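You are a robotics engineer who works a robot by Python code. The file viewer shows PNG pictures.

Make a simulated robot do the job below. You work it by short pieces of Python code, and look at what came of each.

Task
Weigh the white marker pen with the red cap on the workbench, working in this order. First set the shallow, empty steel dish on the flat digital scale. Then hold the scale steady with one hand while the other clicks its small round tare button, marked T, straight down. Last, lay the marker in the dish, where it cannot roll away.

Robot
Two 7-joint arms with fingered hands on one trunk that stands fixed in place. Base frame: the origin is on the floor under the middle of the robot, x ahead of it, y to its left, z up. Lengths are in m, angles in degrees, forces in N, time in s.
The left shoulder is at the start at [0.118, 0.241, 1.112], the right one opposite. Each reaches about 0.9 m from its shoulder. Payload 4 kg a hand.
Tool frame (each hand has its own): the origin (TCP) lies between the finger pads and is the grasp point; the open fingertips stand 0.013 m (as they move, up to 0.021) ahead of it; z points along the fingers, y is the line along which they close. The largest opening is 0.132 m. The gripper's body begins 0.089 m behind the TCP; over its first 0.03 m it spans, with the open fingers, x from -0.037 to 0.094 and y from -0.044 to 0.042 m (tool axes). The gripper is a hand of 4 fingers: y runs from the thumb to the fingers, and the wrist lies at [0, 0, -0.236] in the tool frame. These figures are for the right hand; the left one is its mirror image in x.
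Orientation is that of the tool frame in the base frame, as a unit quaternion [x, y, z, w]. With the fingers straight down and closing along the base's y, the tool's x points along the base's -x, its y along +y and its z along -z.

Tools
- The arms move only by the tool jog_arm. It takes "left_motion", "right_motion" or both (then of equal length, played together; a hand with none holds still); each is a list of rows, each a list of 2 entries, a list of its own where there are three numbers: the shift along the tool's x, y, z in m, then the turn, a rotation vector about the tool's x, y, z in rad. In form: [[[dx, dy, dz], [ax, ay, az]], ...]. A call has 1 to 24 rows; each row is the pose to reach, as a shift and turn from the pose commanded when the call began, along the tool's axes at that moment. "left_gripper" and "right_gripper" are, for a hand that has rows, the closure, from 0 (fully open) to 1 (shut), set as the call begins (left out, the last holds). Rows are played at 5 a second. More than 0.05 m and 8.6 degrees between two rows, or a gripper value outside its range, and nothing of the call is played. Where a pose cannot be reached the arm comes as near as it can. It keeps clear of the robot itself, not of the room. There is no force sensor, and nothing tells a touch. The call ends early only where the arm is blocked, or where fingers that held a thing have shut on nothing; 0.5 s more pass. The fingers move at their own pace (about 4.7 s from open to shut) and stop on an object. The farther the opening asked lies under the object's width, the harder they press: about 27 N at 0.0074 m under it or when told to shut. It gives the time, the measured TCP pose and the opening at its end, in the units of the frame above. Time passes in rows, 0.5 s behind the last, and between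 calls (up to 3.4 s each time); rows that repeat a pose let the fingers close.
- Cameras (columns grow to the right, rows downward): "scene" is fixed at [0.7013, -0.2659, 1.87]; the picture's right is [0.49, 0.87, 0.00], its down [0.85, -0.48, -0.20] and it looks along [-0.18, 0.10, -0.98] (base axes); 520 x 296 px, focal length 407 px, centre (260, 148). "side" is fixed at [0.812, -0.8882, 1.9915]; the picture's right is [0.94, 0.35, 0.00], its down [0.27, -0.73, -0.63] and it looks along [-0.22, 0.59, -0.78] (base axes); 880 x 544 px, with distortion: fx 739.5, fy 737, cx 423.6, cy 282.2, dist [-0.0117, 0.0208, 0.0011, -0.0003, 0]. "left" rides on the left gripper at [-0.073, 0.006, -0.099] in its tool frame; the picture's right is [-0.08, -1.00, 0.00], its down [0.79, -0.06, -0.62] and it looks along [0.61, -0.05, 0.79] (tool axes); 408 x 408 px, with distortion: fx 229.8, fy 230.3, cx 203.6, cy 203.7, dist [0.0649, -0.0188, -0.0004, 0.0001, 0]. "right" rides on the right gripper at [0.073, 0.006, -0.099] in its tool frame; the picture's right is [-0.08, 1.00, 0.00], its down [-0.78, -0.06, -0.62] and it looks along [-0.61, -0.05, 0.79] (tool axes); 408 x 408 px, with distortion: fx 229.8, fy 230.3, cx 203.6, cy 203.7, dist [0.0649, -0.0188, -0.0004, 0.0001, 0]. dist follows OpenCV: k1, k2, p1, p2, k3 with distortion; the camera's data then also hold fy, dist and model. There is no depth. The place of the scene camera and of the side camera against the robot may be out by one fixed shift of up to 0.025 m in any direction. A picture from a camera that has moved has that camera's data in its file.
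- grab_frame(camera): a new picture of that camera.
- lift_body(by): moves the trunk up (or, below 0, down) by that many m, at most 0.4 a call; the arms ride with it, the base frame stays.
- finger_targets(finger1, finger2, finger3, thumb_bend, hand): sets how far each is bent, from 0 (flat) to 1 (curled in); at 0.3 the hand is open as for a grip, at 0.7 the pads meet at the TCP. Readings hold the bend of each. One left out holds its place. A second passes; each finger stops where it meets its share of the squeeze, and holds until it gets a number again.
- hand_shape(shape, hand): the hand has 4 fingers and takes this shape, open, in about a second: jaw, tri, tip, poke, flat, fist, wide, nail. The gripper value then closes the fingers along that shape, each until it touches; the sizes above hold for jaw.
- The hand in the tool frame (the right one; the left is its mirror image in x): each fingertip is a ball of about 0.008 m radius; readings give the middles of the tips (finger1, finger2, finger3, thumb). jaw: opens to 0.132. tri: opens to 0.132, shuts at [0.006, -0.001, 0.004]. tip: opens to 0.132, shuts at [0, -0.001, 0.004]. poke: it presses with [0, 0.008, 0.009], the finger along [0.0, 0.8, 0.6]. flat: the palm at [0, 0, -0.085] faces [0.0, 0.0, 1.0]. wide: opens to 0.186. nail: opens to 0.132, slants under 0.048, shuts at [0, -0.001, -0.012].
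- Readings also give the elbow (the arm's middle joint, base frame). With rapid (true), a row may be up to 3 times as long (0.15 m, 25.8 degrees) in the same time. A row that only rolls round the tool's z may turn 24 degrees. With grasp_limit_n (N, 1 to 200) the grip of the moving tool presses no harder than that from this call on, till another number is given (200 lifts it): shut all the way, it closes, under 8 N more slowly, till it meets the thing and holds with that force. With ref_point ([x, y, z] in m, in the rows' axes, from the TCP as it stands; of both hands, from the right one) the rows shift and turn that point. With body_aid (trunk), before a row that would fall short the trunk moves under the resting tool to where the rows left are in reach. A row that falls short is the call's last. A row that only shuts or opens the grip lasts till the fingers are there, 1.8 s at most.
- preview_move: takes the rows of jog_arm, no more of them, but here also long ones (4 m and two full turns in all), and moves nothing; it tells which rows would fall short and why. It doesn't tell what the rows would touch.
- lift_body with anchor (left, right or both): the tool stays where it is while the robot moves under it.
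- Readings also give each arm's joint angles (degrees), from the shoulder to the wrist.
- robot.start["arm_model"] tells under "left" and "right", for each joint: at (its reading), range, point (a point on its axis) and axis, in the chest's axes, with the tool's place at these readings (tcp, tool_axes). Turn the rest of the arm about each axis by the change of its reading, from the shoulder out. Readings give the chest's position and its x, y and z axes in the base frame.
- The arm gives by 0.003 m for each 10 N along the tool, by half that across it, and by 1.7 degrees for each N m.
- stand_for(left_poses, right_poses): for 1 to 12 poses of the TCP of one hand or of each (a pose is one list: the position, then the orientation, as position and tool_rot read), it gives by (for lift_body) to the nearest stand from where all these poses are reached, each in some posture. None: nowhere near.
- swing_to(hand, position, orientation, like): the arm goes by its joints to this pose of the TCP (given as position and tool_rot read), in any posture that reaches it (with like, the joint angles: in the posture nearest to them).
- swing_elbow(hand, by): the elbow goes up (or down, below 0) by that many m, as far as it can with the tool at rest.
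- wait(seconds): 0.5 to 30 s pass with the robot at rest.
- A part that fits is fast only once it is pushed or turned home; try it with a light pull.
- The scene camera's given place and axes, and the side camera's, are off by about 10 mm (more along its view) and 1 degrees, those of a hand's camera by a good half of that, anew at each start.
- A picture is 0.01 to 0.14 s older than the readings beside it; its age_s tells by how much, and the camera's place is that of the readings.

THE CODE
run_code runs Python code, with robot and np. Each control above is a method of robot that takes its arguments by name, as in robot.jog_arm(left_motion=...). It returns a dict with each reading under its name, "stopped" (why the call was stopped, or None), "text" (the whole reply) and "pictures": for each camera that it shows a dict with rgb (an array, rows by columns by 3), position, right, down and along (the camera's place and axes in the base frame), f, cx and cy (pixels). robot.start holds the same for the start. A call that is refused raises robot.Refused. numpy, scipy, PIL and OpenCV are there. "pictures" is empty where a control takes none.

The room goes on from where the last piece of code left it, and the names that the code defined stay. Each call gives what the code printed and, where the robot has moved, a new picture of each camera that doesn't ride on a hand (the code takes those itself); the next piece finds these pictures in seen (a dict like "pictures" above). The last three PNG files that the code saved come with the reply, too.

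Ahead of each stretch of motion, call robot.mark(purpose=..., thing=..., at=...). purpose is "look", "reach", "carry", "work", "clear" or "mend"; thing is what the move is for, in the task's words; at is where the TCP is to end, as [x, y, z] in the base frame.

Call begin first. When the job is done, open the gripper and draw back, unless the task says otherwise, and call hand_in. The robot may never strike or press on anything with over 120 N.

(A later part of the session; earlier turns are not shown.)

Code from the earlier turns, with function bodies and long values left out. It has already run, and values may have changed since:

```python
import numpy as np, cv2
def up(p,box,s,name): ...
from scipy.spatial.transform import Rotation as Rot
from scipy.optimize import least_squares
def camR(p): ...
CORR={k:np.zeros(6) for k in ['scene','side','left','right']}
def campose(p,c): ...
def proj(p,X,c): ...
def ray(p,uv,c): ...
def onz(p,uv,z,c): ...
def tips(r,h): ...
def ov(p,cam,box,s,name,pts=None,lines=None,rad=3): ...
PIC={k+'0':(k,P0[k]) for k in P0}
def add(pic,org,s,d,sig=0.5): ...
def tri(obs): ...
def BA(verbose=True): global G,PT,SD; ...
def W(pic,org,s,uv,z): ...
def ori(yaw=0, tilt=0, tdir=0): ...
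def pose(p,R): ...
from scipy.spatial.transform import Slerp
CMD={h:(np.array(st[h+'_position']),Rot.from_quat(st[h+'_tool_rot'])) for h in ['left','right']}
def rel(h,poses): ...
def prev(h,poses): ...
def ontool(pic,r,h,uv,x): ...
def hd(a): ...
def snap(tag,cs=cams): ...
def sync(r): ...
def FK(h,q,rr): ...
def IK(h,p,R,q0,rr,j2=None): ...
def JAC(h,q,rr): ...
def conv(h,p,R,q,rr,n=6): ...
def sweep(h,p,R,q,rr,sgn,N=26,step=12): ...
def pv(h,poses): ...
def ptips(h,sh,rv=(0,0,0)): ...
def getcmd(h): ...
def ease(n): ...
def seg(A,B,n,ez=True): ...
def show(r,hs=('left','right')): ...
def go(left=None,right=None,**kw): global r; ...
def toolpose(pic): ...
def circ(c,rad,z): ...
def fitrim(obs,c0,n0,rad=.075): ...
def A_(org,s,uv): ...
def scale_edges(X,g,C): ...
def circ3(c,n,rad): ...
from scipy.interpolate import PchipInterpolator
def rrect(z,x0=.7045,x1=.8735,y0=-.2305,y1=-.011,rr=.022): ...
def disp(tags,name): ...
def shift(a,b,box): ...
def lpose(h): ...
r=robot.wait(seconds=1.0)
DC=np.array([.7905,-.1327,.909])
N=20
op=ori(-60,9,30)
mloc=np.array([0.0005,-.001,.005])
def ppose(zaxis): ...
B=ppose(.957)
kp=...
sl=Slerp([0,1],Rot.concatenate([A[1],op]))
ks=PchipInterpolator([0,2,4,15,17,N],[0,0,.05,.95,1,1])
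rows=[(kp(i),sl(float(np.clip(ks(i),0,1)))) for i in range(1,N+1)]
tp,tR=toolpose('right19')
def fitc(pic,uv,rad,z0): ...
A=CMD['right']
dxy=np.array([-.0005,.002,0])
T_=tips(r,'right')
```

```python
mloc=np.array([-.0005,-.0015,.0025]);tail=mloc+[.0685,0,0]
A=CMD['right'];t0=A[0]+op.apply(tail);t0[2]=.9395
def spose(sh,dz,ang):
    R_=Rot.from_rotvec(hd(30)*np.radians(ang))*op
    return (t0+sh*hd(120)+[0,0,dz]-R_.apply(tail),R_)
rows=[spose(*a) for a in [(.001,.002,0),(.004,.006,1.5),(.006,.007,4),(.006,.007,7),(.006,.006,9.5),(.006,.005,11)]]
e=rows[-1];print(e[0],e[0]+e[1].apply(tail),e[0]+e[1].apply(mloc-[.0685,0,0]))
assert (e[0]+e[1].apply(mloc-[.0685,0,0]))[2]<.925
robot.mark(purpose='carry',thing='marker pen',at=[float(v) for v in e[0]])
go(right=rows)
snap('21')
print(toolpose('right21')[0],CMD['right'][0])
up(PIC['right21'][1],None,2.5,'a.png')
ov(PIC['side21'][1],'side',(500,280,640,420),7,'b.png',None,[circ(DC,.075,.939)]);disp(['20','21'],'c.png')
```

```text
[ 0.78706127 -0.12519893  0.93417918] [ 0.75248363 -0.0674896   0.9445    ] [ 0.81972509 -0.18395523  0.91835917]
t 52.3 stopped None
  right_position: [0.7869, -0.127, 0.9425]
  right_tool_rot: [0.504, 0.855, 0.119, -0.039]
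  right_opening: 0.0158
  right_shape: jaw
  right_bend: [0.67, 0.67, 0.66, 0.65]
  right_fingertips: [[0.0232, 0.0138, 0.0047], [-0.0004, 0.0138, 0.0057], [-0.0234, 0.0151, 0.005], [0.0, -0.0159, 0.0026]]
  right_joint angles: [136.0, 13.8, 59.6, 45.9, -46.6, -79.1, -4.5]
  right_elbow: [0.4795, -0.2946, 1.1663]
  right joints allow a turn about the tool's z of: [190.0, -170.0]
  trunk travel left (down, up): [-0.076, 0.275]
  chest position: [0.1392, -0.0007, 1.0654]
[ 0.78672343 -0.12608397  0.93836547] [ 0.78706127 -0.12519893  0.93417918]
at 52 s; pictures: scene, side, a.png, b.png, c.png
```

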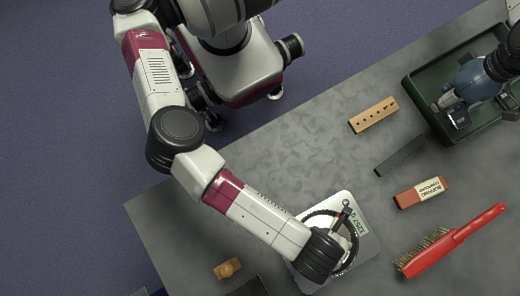

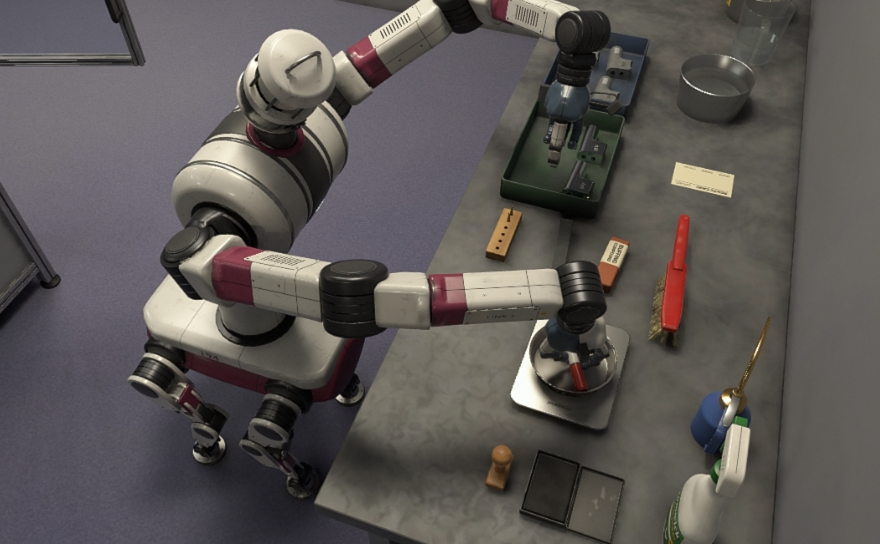

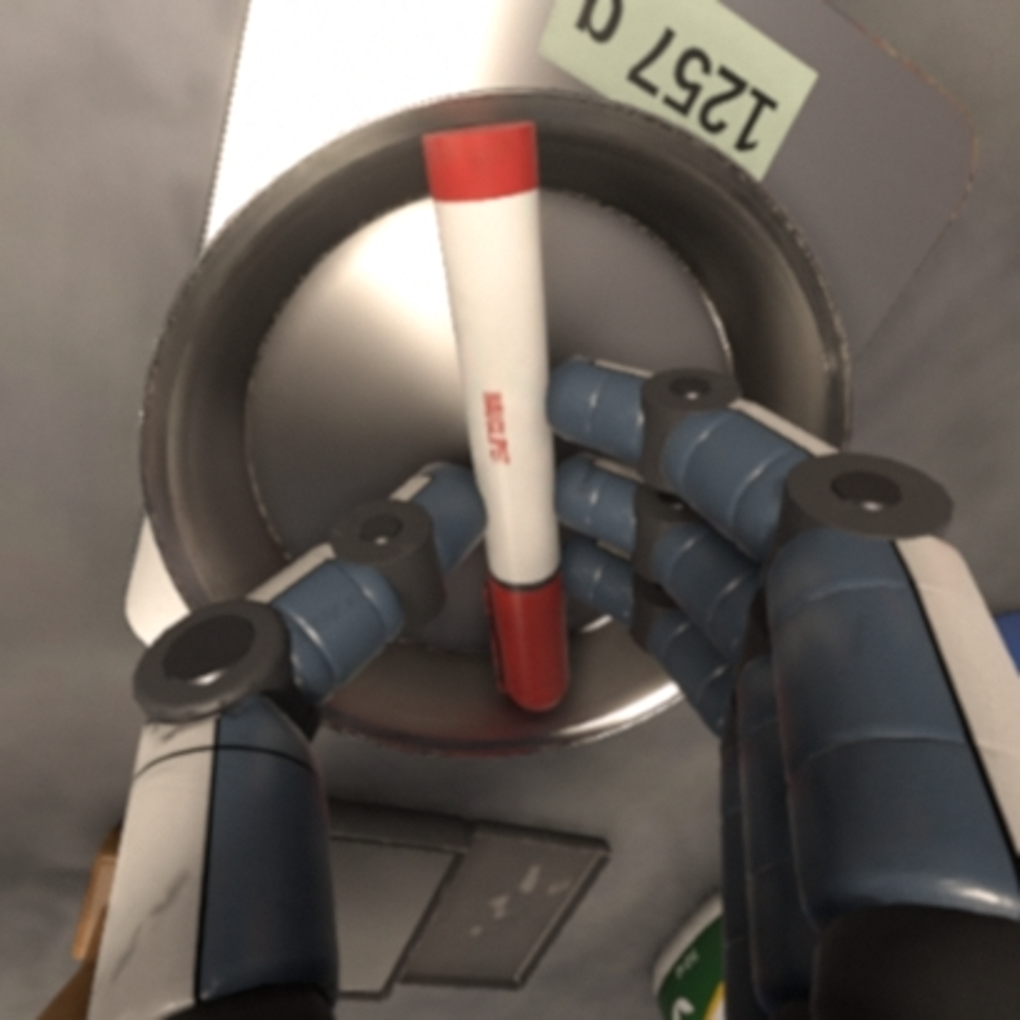

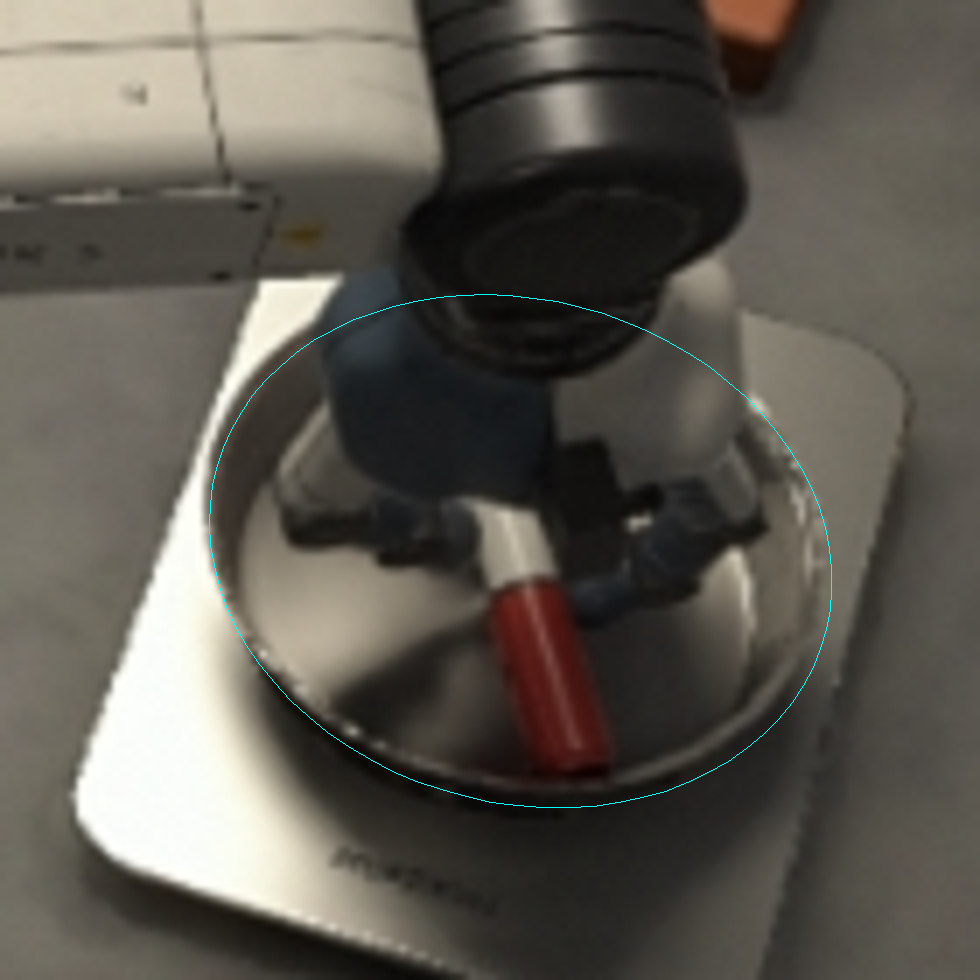

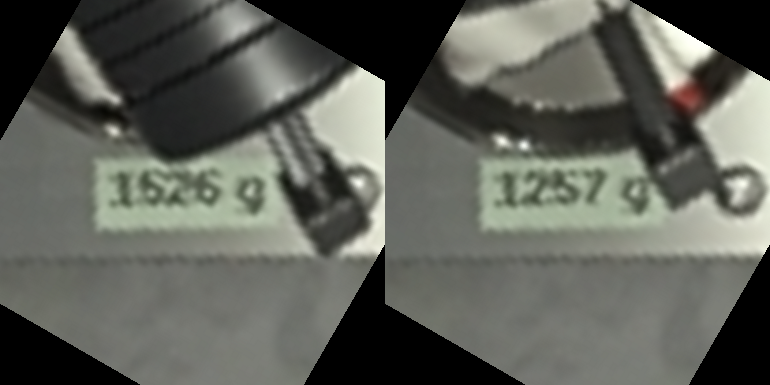

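```python
snap('21b')
tp,tR=toolpose('right21b');print(tp,tR.as_quat(),CMD['right'][1].as_quat())
print(fitc('right21b',[(520,88),(370,112),(240,205),(143,400),(150,520),(190,610),(370,738),(480,755),(620,730),(848,420),(830,270),(720,148)],.075,.939))
print(fitc('right21b',[(400,202),(300,270),(246,420),(280,545),(460,654),(600,625),(725,340),(660,235),(560,190)],.064,.909))
up(PIC['right21b'][1],(150,20,250,120),9,'a.png');up(PIC['right21b'][1],(160,210,260,310),9,'b.png')
ov(PIC['scene21b'][1],'scene',(285,190,375,290),10,'c.png',None,[circ(DC,.075,.939)])
```

```text
[ 0.78672343 -0.12608397  0.93836547] [ 0.50256305  0.85550373  0.11801469 -0.04020309] [ 0.50267635  0.85562103  0.1154099  -0.04370004]
(array([ 0.7876, -0.1261,  0.9373]), np.float64(0.00057))
(array([ 0.7876, -0.1265,  0.9085]), np.float64(0.00041))
at 52 s; pictures: a.png, b.png, c.png
```

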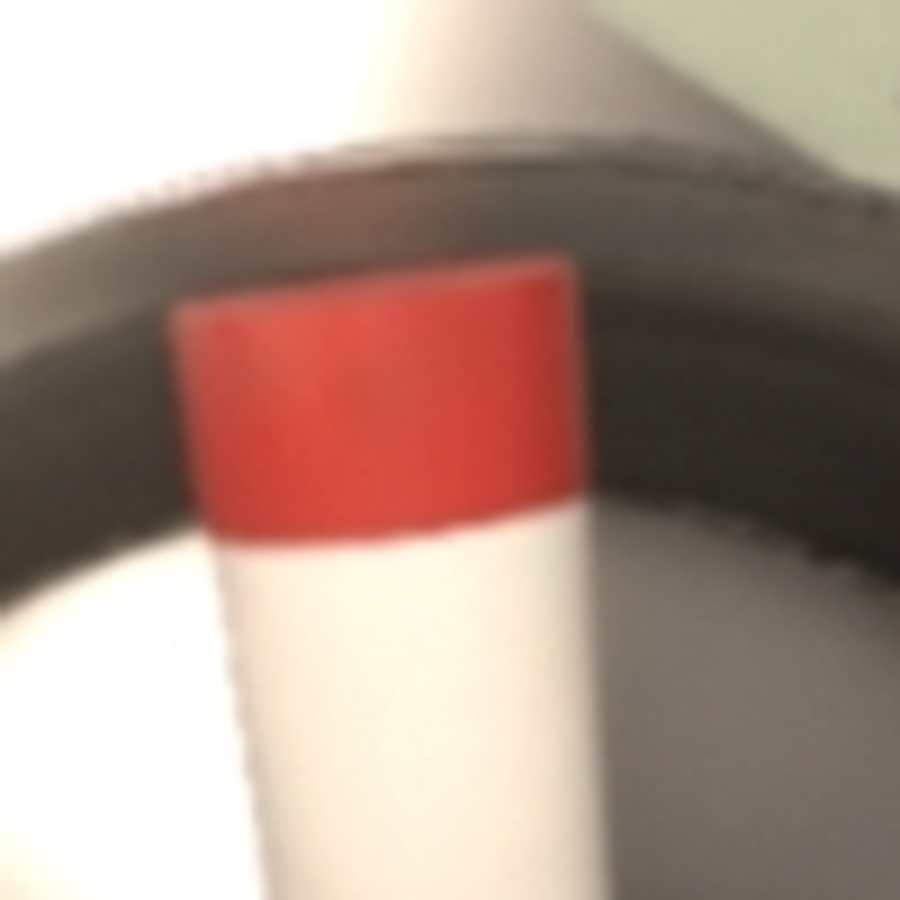

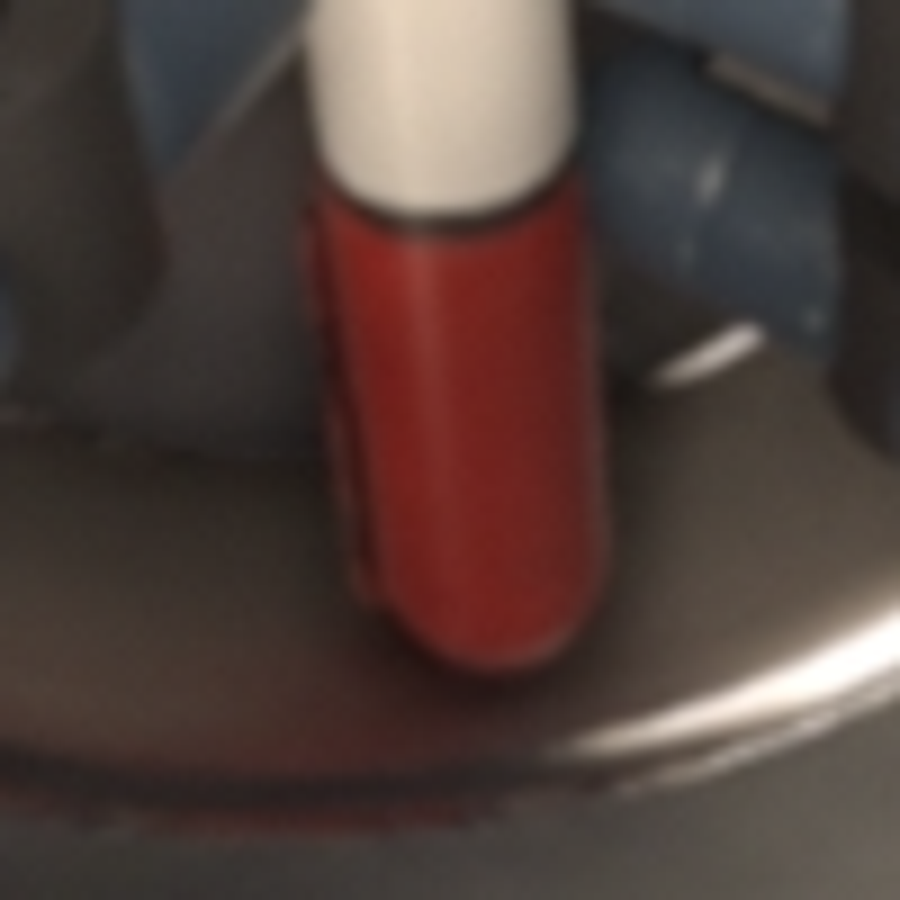

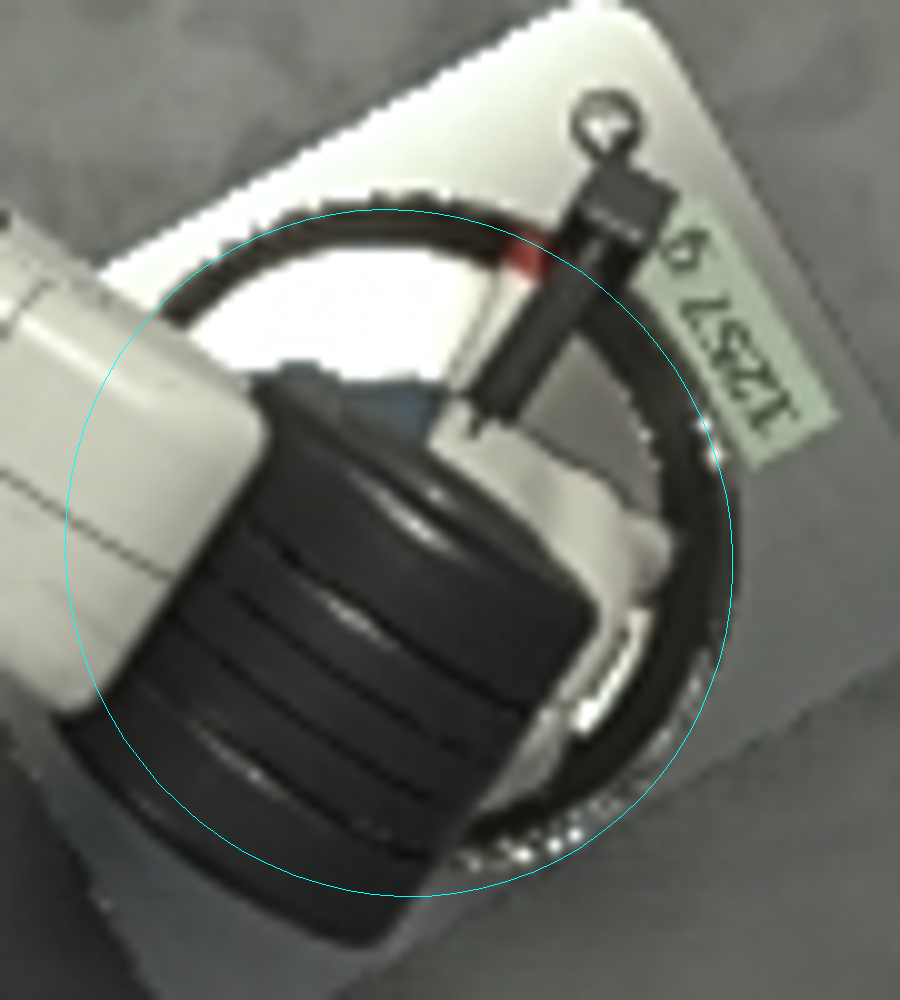

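```python
def traytool(pic,uv):
    tp,tR=toolpose(pic);cam,p=PIC[pic];t,d=ray(p,np.array(uv)/2.5,CORR[cam]);return tR.inv().apply(t-tp),tR.inv().apply(d)
U={'right19':[(429,132),(541,122),(438,196),(541,188),(489,198),(492,389),(498,460),(518,579),(527,698)],
   'right20':[(422,140),(540,126),(436,206),(541,196),(488,208),(496,399),(502,467),(524,583),(536,694)],
   'right21b':[(423,136),(535,122),(433,198),(538,188),(486,200),(492,392),(499,464),(524,588),(538,712)]}
t,d=traytool('right19',U['right19']);zz=.0055-np.array([0,0,0,0,.0083,.008,.008,.0088,.0065])
MM=t+d*((zz-t[2])/d[:,2])[:,None];print(MM.round(4))
ends=np.array([MM[:2].mean(0),MM[-1]+[0,0,.0065]])
def mfit(pic,uv,dc):
    tp,tR=toolpose(pic);cam,p=PIC[pic]
    tf=lambda x,X:Rot.from_rotvec(x[3:]).apply(X-[0,0,.0055])+[0,0,.0055]+x[:3]
    s=least_squares(lambda x:(proj(p,tp+tR.apply(tf(x,MM)),CORR[cam])*2.5-np.array(uv)).ravel(),np.zeros(6),x_scale=[.001]*3+[.01]*3)
    E=tp+tR.apply(tf(s.x,ends));print(pic,(s.x[:3]*1000).round(1),np.degrees(s.x[3:]).round(1),s.fun.std().round(2));print('  tool',tf(s.x,ends).round(4).tolist());print('  along,across,z',[(round((e-dc)@hd(120),4),round((e-dc)@hd(30),4),round(e[2],4)) for e in E]);return tf(s.x,ends)
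mfit('right20',U['right20'],np.array([.7893,-.1308,0]));E21=mfit('right21b',U['right21b'],np.array([.7876,-.1263,0]))
# inner profile: the lip's inner edge
for z in [.930,.933,.936]:
    q=W('right21b',(0,0),2.5,[(600,138),(390,145),(300,200),(180,380),(817,400),(790,285)],z);print(z,np.linalg.norm(q[:,:2]-[.7876,-.1263],axis=1).round(4))
```

```text
[[ 0.0687 -0.0089  0.0055]
 [ 0.0685  0.008   0.0055]
 [ 0.0603 -0.0089  0.0055]
 [ 0.06    0.0076  0.0055]
 [ 0.0608 -0.0005 -0.0028]
 [ 0.0303 -0.0033 -0.0025]
 [ 0.0148 -0.0037 -0.0025]
 [-0.0179 -0.0022 -0.0033]
 [-0.0681 -0.0035 -0.001 ]]
right20 [-0.3  1.  -1.3] [ 0.8  2.4 -1.2] 0.92
  tool [[0.0682, -0.0008, 0.0013], [-0.0684, -0.0011, 0.007]]
  along,across,z [(np.float64(0.0696), np.float64(-0.0001), np.float64(0.94)), (np.float64(-0.067), np.float64(0.0003), np.float64(0.9342))]
right21b [-0.   0.9 -2.5] [ 0.3 -1.8 -1.5] 0.95
  tool [[0.0685, -0.0013, 0.0051], [-0.0682, -0.0009, 0.0009]]
  along,across,z [(np.float64(0.0689), np.float64(-0.0011), np.float64(0.946)), (np.float64(-0.0661), np.float64(-0.0013), np.float64(0.9246))]
0.93 [0.0706 0.0713 0.071  0.072  0.072  0.0718]
0.933 [0.0701 0.071  0.0706 0.0712 0.0701 0.0705]
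0.936 [0.0696 0.0707 0.0703 0.0704 0.0682 0.0692]
at 52 s; pictures: none, as the robot has not moved
```

```python
DC2=np.array([.7876,-.1263,0]);tail=E21[0];cap=E21[1]
def spose(al,z,ang):
    R_=Rot.from_rotvec(hd(30)*np.radians(ang))*op
    return (DC2+al*hd(120)+[0,0,z]-R_.apply(tail),R_)
rows=[spose(*a) for a in [(.0695,.951,11.3),(.0715,.954,12.5),(.0735,.954,14),(.0735,.9515,14.7),(.0735,.9495,14.7)]]
for e in rows:
    c_=e[0]+e[1].apply(cap);print(e[0].round(4),((c_-DC2)@hd(120)).round(4),c_[2].round(4))
robot.mark(purpose='mend',thing='marker pen',at=[float(v) for v in rows[-1][0]])
go(right=rows)
snap('22')
print(toolpose('right22')[0],CMD['right'][0])
up(PIC['right22'][1],None,2.5,'a.png')
ov(PIC['side22'][1],'side',(500,280,640,420),7,'b.png',None,[circ(DC2,.075,.939)]);disp(['21','22'],'c.png')
```

```text
[ 0.7874 -0.1249  0.9427] -0.0653 0.9284
[ 0.7863 -0.123   0.9443] -0.0628 0.9286
[ 0.7851 -0.1211  0.9425] -0.0601 0.9251
[ 0.7851 -0.1209  0.9392] -0.0598 0.9209
[ 0.7851 -0.1209  0.9372] -0.0598 0.9189
t 53.6 stopped None
  right_position: [0.7844, -0.1195, 0.9395]
  right_tool_rot: [0.504, 0.851, 0.133, -0.072]
  right_opening: 0.0148
  right_shape: jaw
  right_bend: [0.67, 0.67, 0.67, 0.65]
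  right_fingertips: [[0.0227, 0.0136, 0.0051], [-0.0004, 0.0138, 0.0057], [-0.0228, 0.0138, 0.0048], [-0.0004, -0.0153, 0.0028]]
  right_joint angles: [134.7, 13.9, 61.0, 43.6, -43.9, -80.8, -5.9]
  right_elbow: [0.4797, -0.3006, 1.1564]
  right joints allow a turn about the tool's z of: [190.0, -170.0]
  trunk travel left (down, up): [-0.076, 0.275]
  chest position: [0.1379, 0.0001, 1.0648]
[ 0.78323825 -0.1189395   0.93756406] [ 0.78506772 -0.12092625  0.93720654]
at 54 s; pictures: scene, side, a.png, b.png, c.png
```

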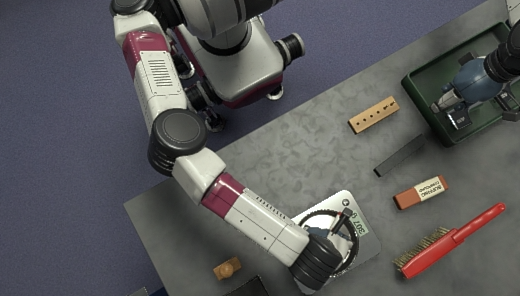

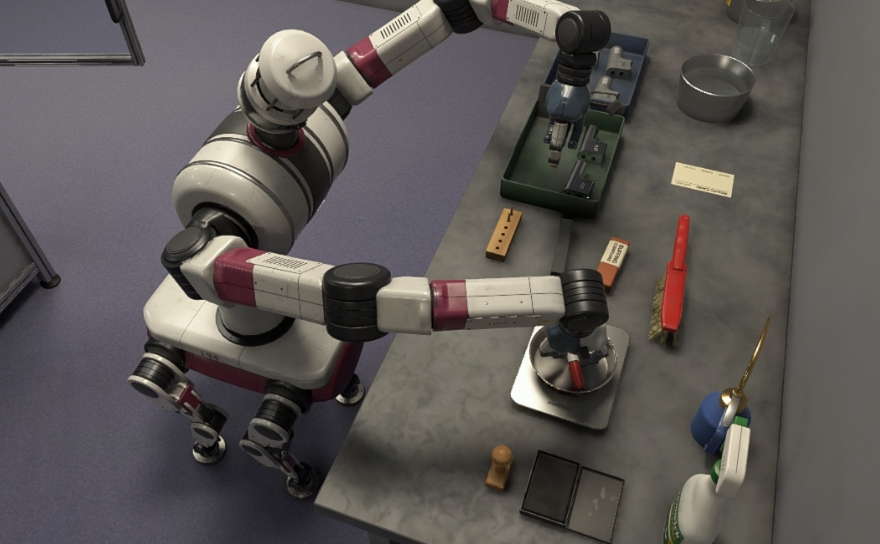

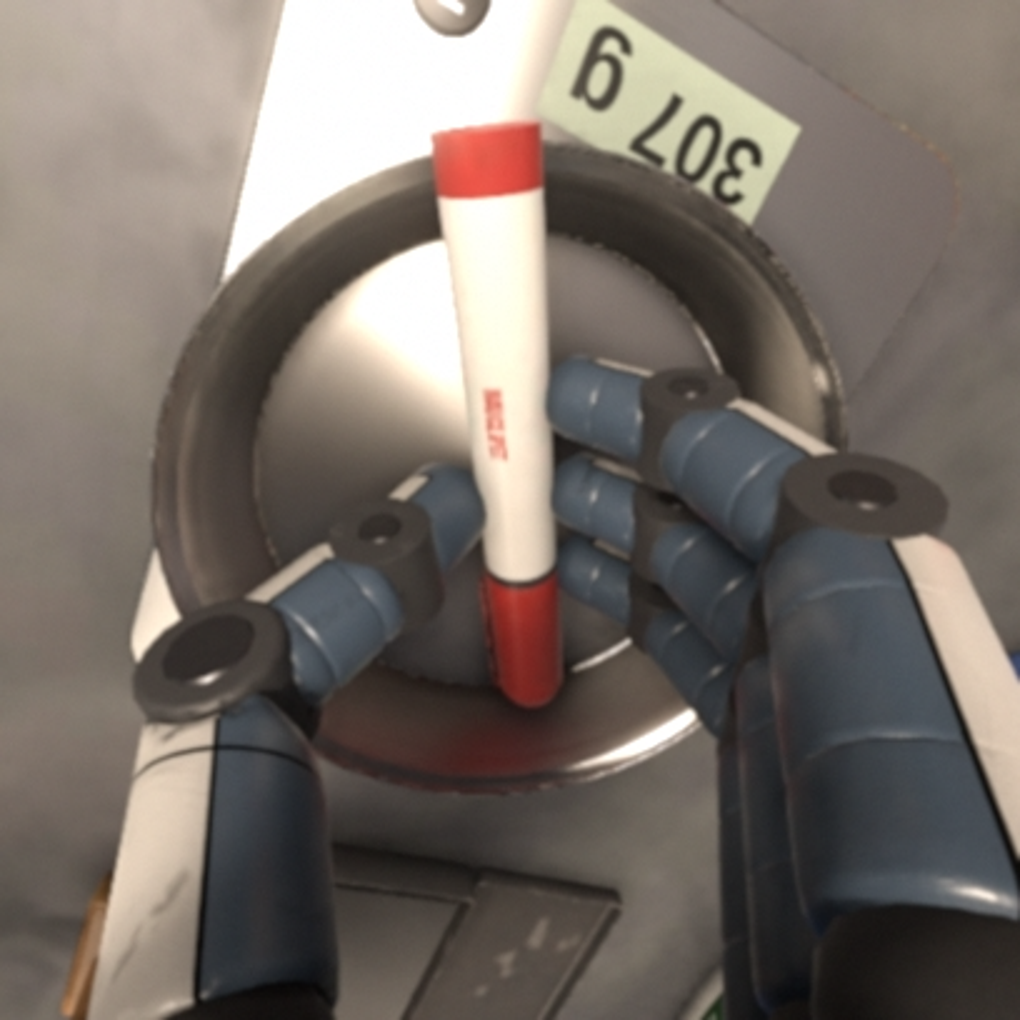

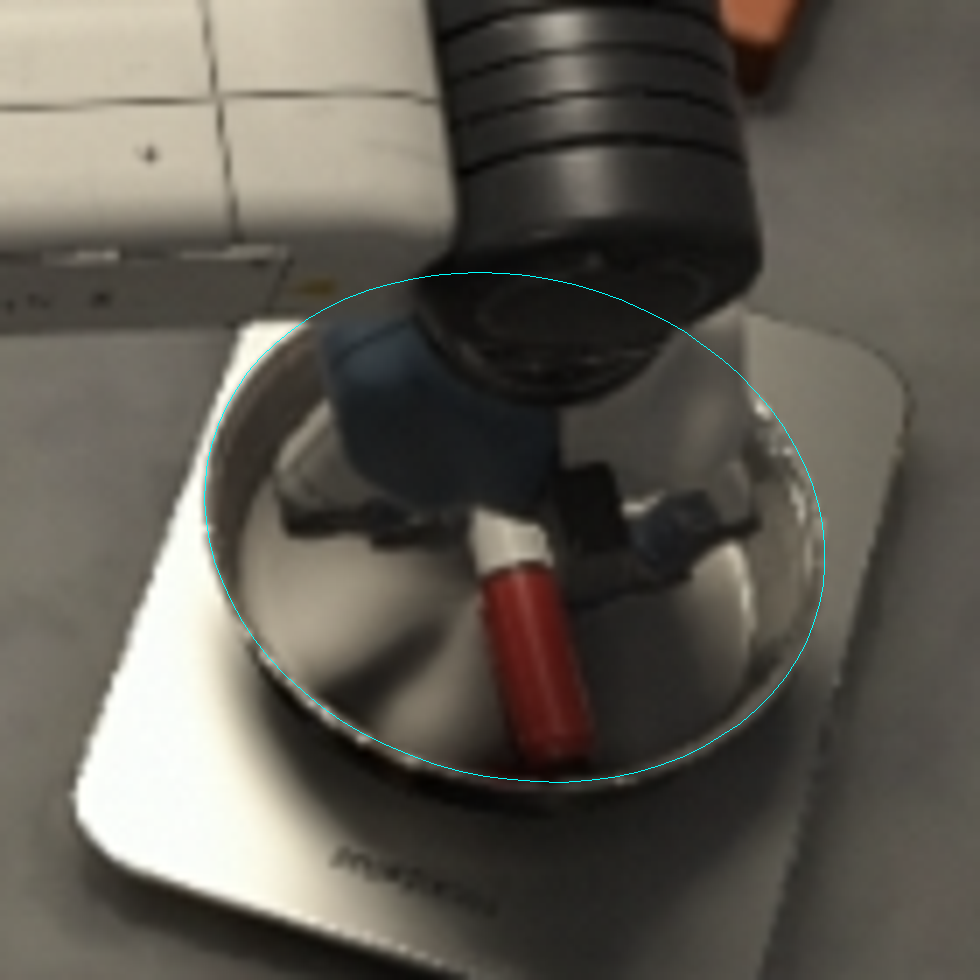

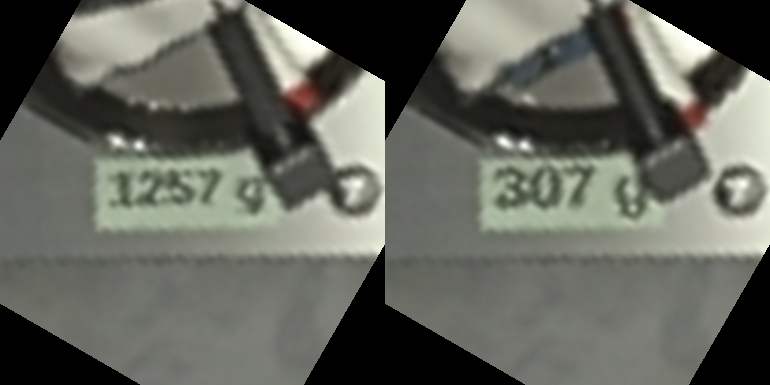

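```python
c1=fitc('right22',[(420,158),(310,205),(200,335),(153,480),(175,600),(340,762),(480,795),(640,760),(846,420),(800,280),(690,178),(580,145)],.075,.939);print(c1)
c2=fitc('right22',[(420,245),(330,297),(257,440),(272,560),(440,683),(610,655),(715,355),(660,280),(570,236)],.064,.909);print(c2)
E22=mfit('right22',[(432,133),(541,123),(439,195),(542,186),(490,198),(492,389),(498,461),(520,585),(532,709)],np.r_[(c1[0][:2]+c2[0][:2])/2,0])
```

```text
(array([ 0.7872, -0.125 ,  0.9376]), np.float64(0.00046))
(array([ 0.7868, -0.1253,  0.9086]), np.float64(0.0004))
right22 [-0.1  0.6 -1.4] [-1.7 -2.  -0.5] 1.04
  tool [[0.0684, -0.0003, 0.0065], [-0.0682, -0.0024, 0.0018]]
  along,across,z [(np.float64(0.0751), np.float64(0.0006), np.float64(0.9489)), (np.float64(-0.0581), np.float64(-0.0022), np.float64(0.918))]
at 54 s; pictures: none, as the robot has not moved
```

```python
A=CMD['right']
robot.mark(purpose='clear',thing='marker pen',at=[.66,-.24,1.06])
go(right=[A],right_gripper=0.70)
snap('23')
up(PIC['right23'][1],None,2.5,'a.png')
ov(PIC['side23'][1],'side',(500,280,640,420),7,'b.png',None,[circ(DC2,.075,.939)])
```

```text
t 55.0 stopped None
  right_position: [0.7847, -0.1198, 0.9385]
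  right_tool_rot: [0.504, 0.85, 0.133, -0.071]
  right_opening: 0.0398
  right_shape: jaw
  right_bend: [0.58, 0.58, 0.58, 0.58]
  right_fingertips: [[0.0223, 0.0267, 0.0053], [-0.0004, 0.0278, 0.0051], [-0.0238, 0.0271, 0.0054], [0.0004, -0.029, 0.0033]]
  right_joint angles: [134.7, 14.0, 60.9, 43.9, -44.0, -80.6, -5.8]
  right_elbow: [0.4797, -0.3006, 1.1564]
  right joints allow a turn about the tool's z of: [190.0, -170.0]
  trunk travel left (down, up): [-0.076, 0.275]
  chest position: [0.1382, 0.0, 1.0646]
at 55 s; pictures: scene, side, a.png, b.png
```

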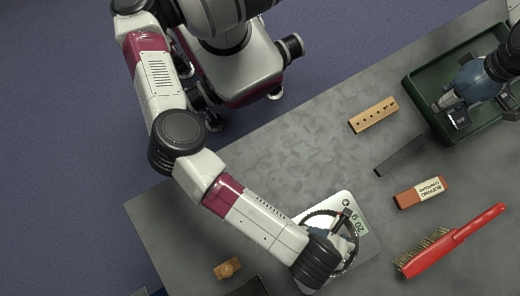

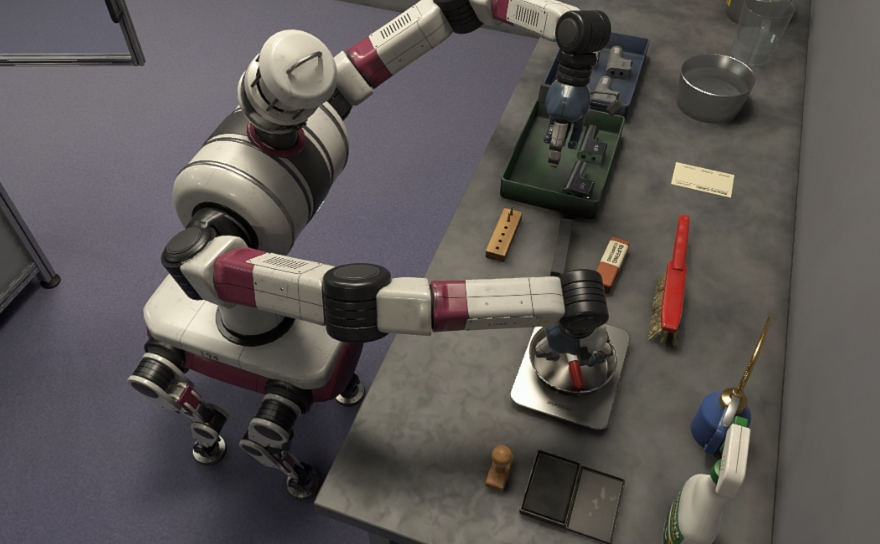

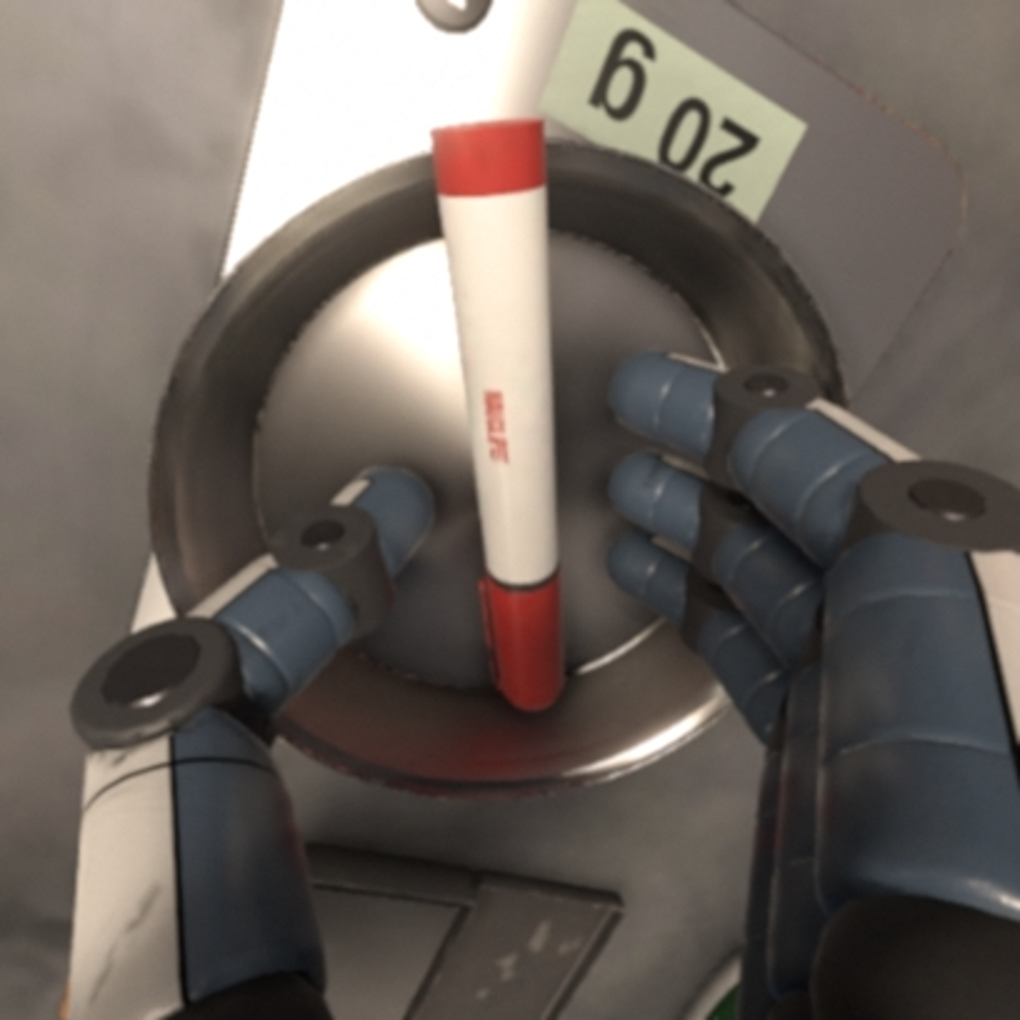

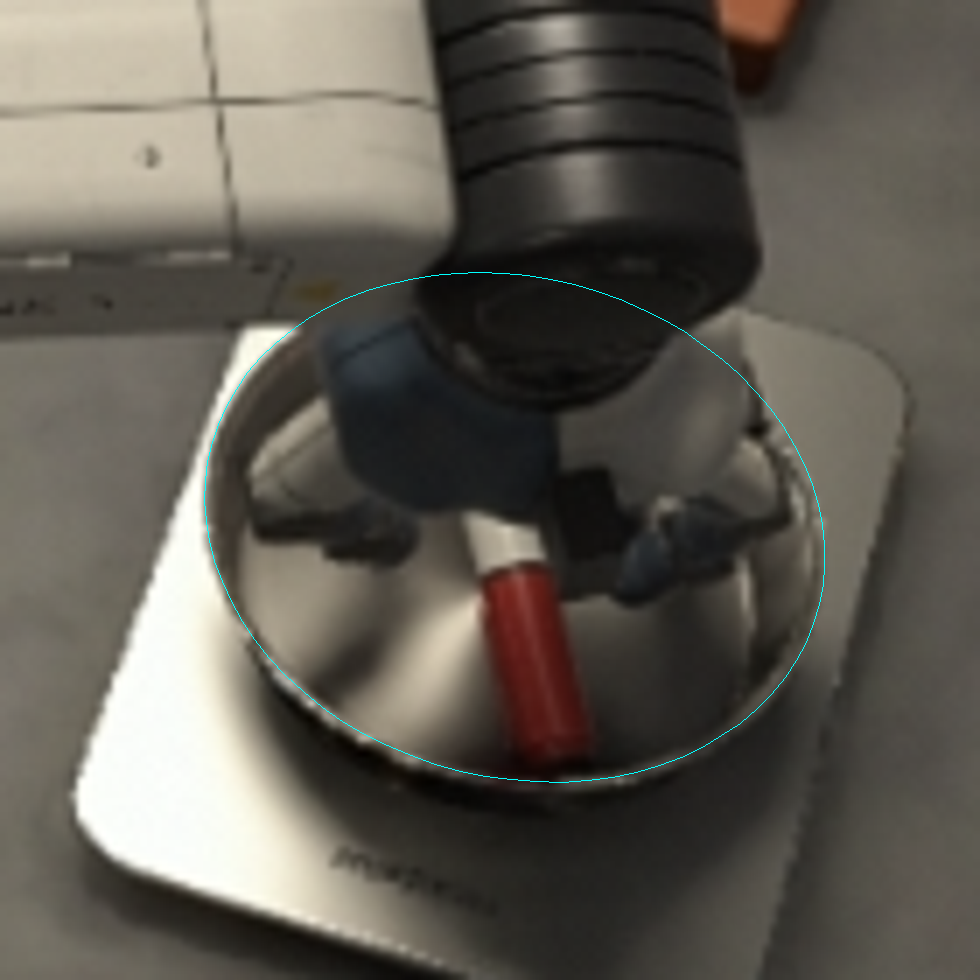

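```python
A=CMD['right'];N=14;B=(np.array([.62,-.29,1.07]),ori(-45,12,45))
u=-A[1].apply([0,0,1.])
kp=PchipInterpolator([0,1,2,4,9,N],np.array([A[0],A[0]+.010*u,A[0]+.025*u,A[0]+.06*u+[-.008,0,0],[.68,-.225,1.05],B[0]]))
sl=Slerp([0,1],Rot.concatenate([A[1],B[1]]));ks=PchipInterpolator([0,3,N],[0,0,1])
rows=[(kp(i),sl(float(np.clip(ks(i),0,1)))) for i in range(1,N+1)]
robot.mark(purpose='clear',thing='marker pen',at=[float(v) for v in B[0]])
go(right=rows,right_gripper=0.0)
snap('24')
up(PIC['scene24'][1],(265,180,385,296),8,'a.png')
up(PIC['side24'][1],(500,295,640,435),7,'b.png');disp(['23','24'],'c.png')
for n,b in dict(stamp=(484,442,516,492),pad=(520,450,625,535),block=(485,205,525,262),bar=(590,235,632,294),brush=(648,212,692,348)).items(): print(n,shift('side0','side24',b))
```

```text
t 58.3 stopped None
  right_position: [0.6185, -0.2886, 1.07]
  right_tool_rot: [0.38, 0.919, 0.096, 0.042]
  right_opening: 0.1317
  right_shape: jaw
  right_bend: [0.3, 0.3, 0.3, 0.29]
  right_fingertips: [[0.0226, 0.0738, 0.005], [-0.0001, 0.0731, 0.0049], [-0.0235, 0.0737, 0.0048], [-0.0002, -0.0762, 0.0038]]
  right_joint angles: [156.4, 52.8, 73.0, 93.3, -63.6, -93.2, -4.8]
  right_elbow: [0.3337, -0.4974, 1.2051]
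  right joints allow a turn about the tool's z of: [180.0, -170.0]
  trunk travel left (down, up): [-0.076, 0.275]
  chest position: [0.1375, 0.0, 1.0661]
stamp (array([0.   , 0.375]), 0.83)
pad (array([0., 0.]), 1.0)
block (array([0., 0.]), 0.98)
bar (array([0.   , 0.125]), 0.98)
brush (array([0., 0.]), 0.98)
at 58 s; pictures: scene, side, a.png, b.png, c.png
```

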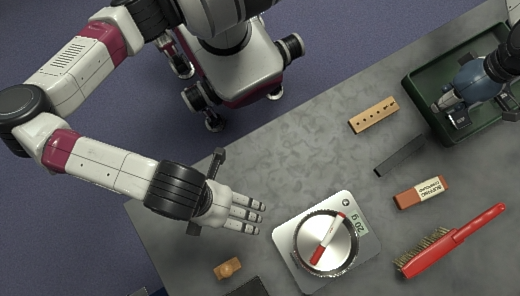

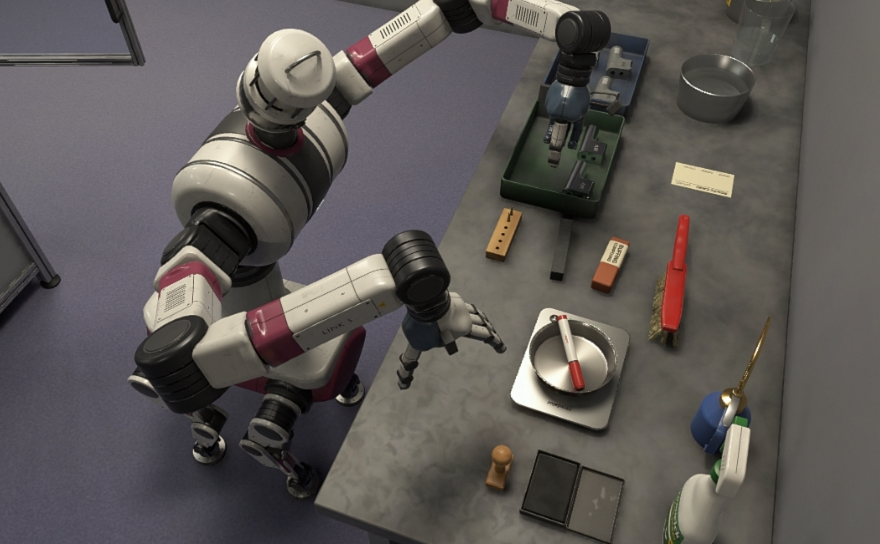

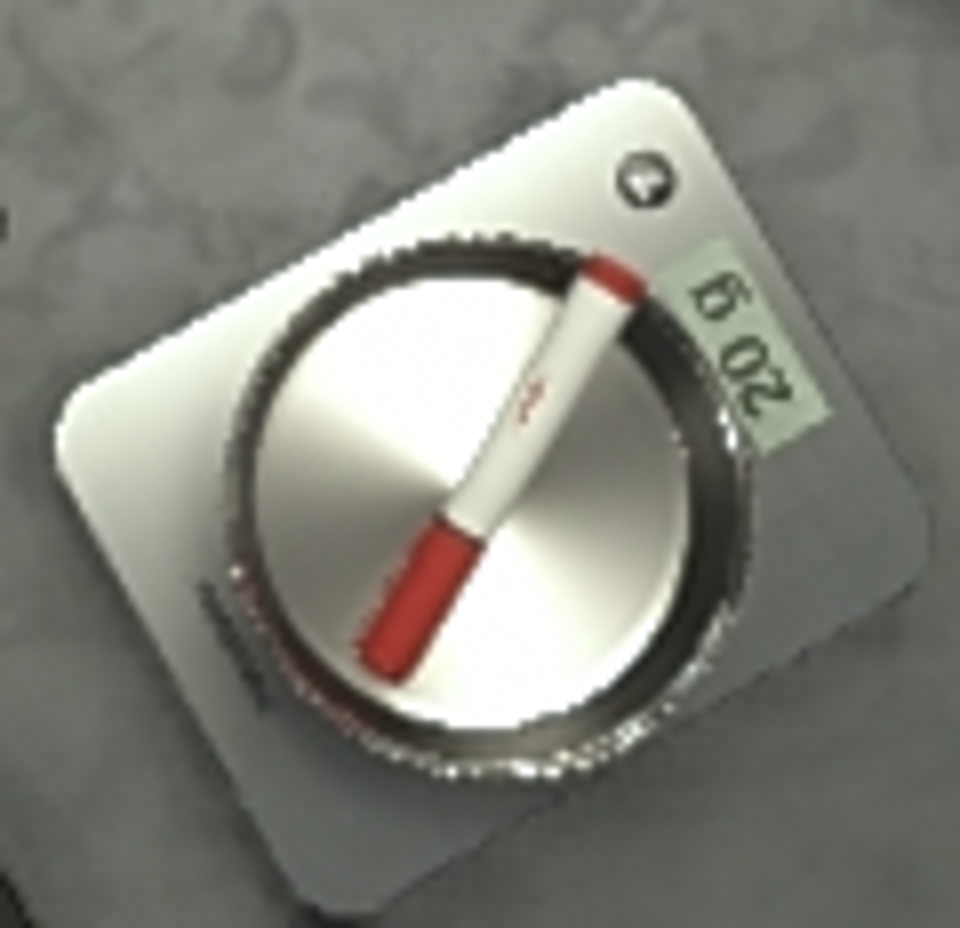

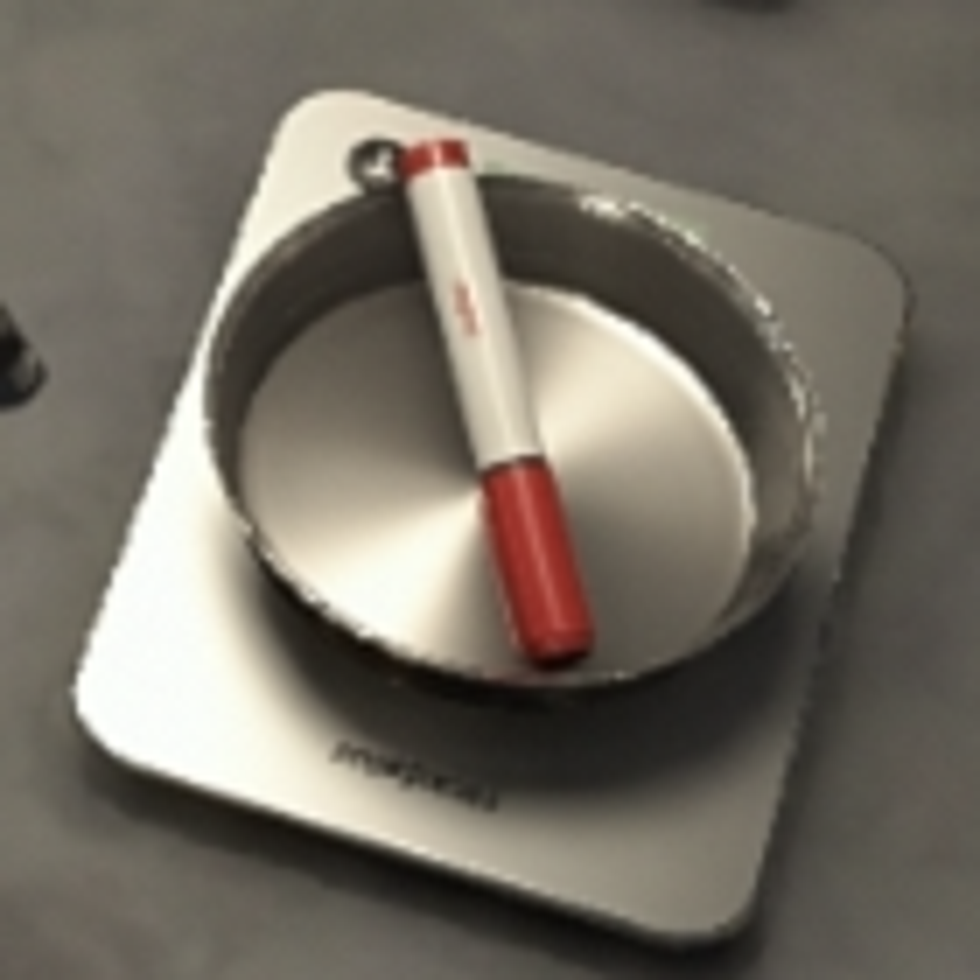

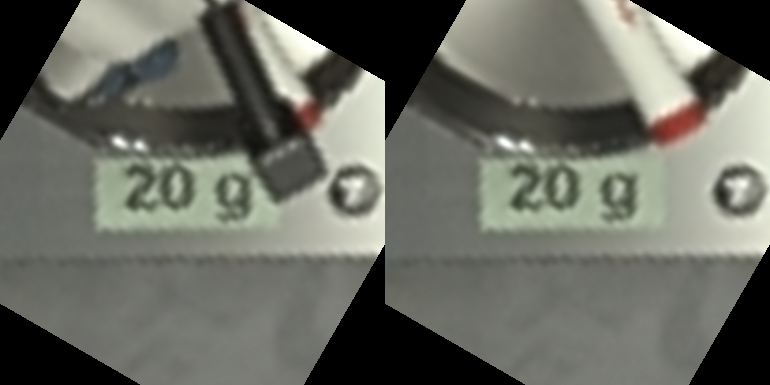

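```python
robot.mark(purpose='clear',thing='tare button',at=[.66,.20,1.07])
r=robot.hand_shape(shape='jaw',hand='left');print(r['left_opening'],r['right_opening'])
snap('25',['scene','side'])
print(shift('side24','side25',(554,312,588,392)),shift('scene24','scene25',(308,210,348,268)),shift('side23','side25',(568,366,588,392)))
disp(['24','25'],'c.png')
```

```text
0.1297 0.1317
(array([0., 0.]), 1.0) (array([0., 0.]), 1.0) (array([ 0.  , -0.25]), 0.78)
at 59 s; pictures: scene, side, c.png
```

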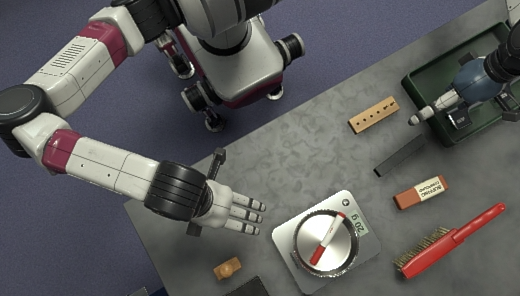

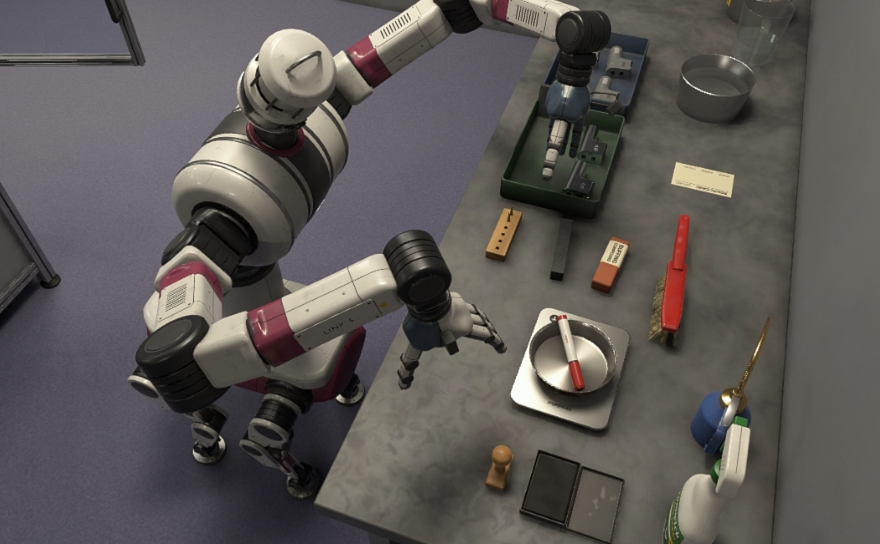

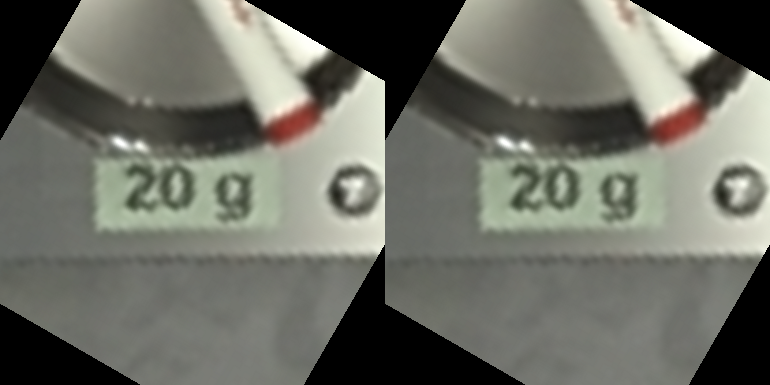

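Request:
hand_in()

```text
Handed in.
```

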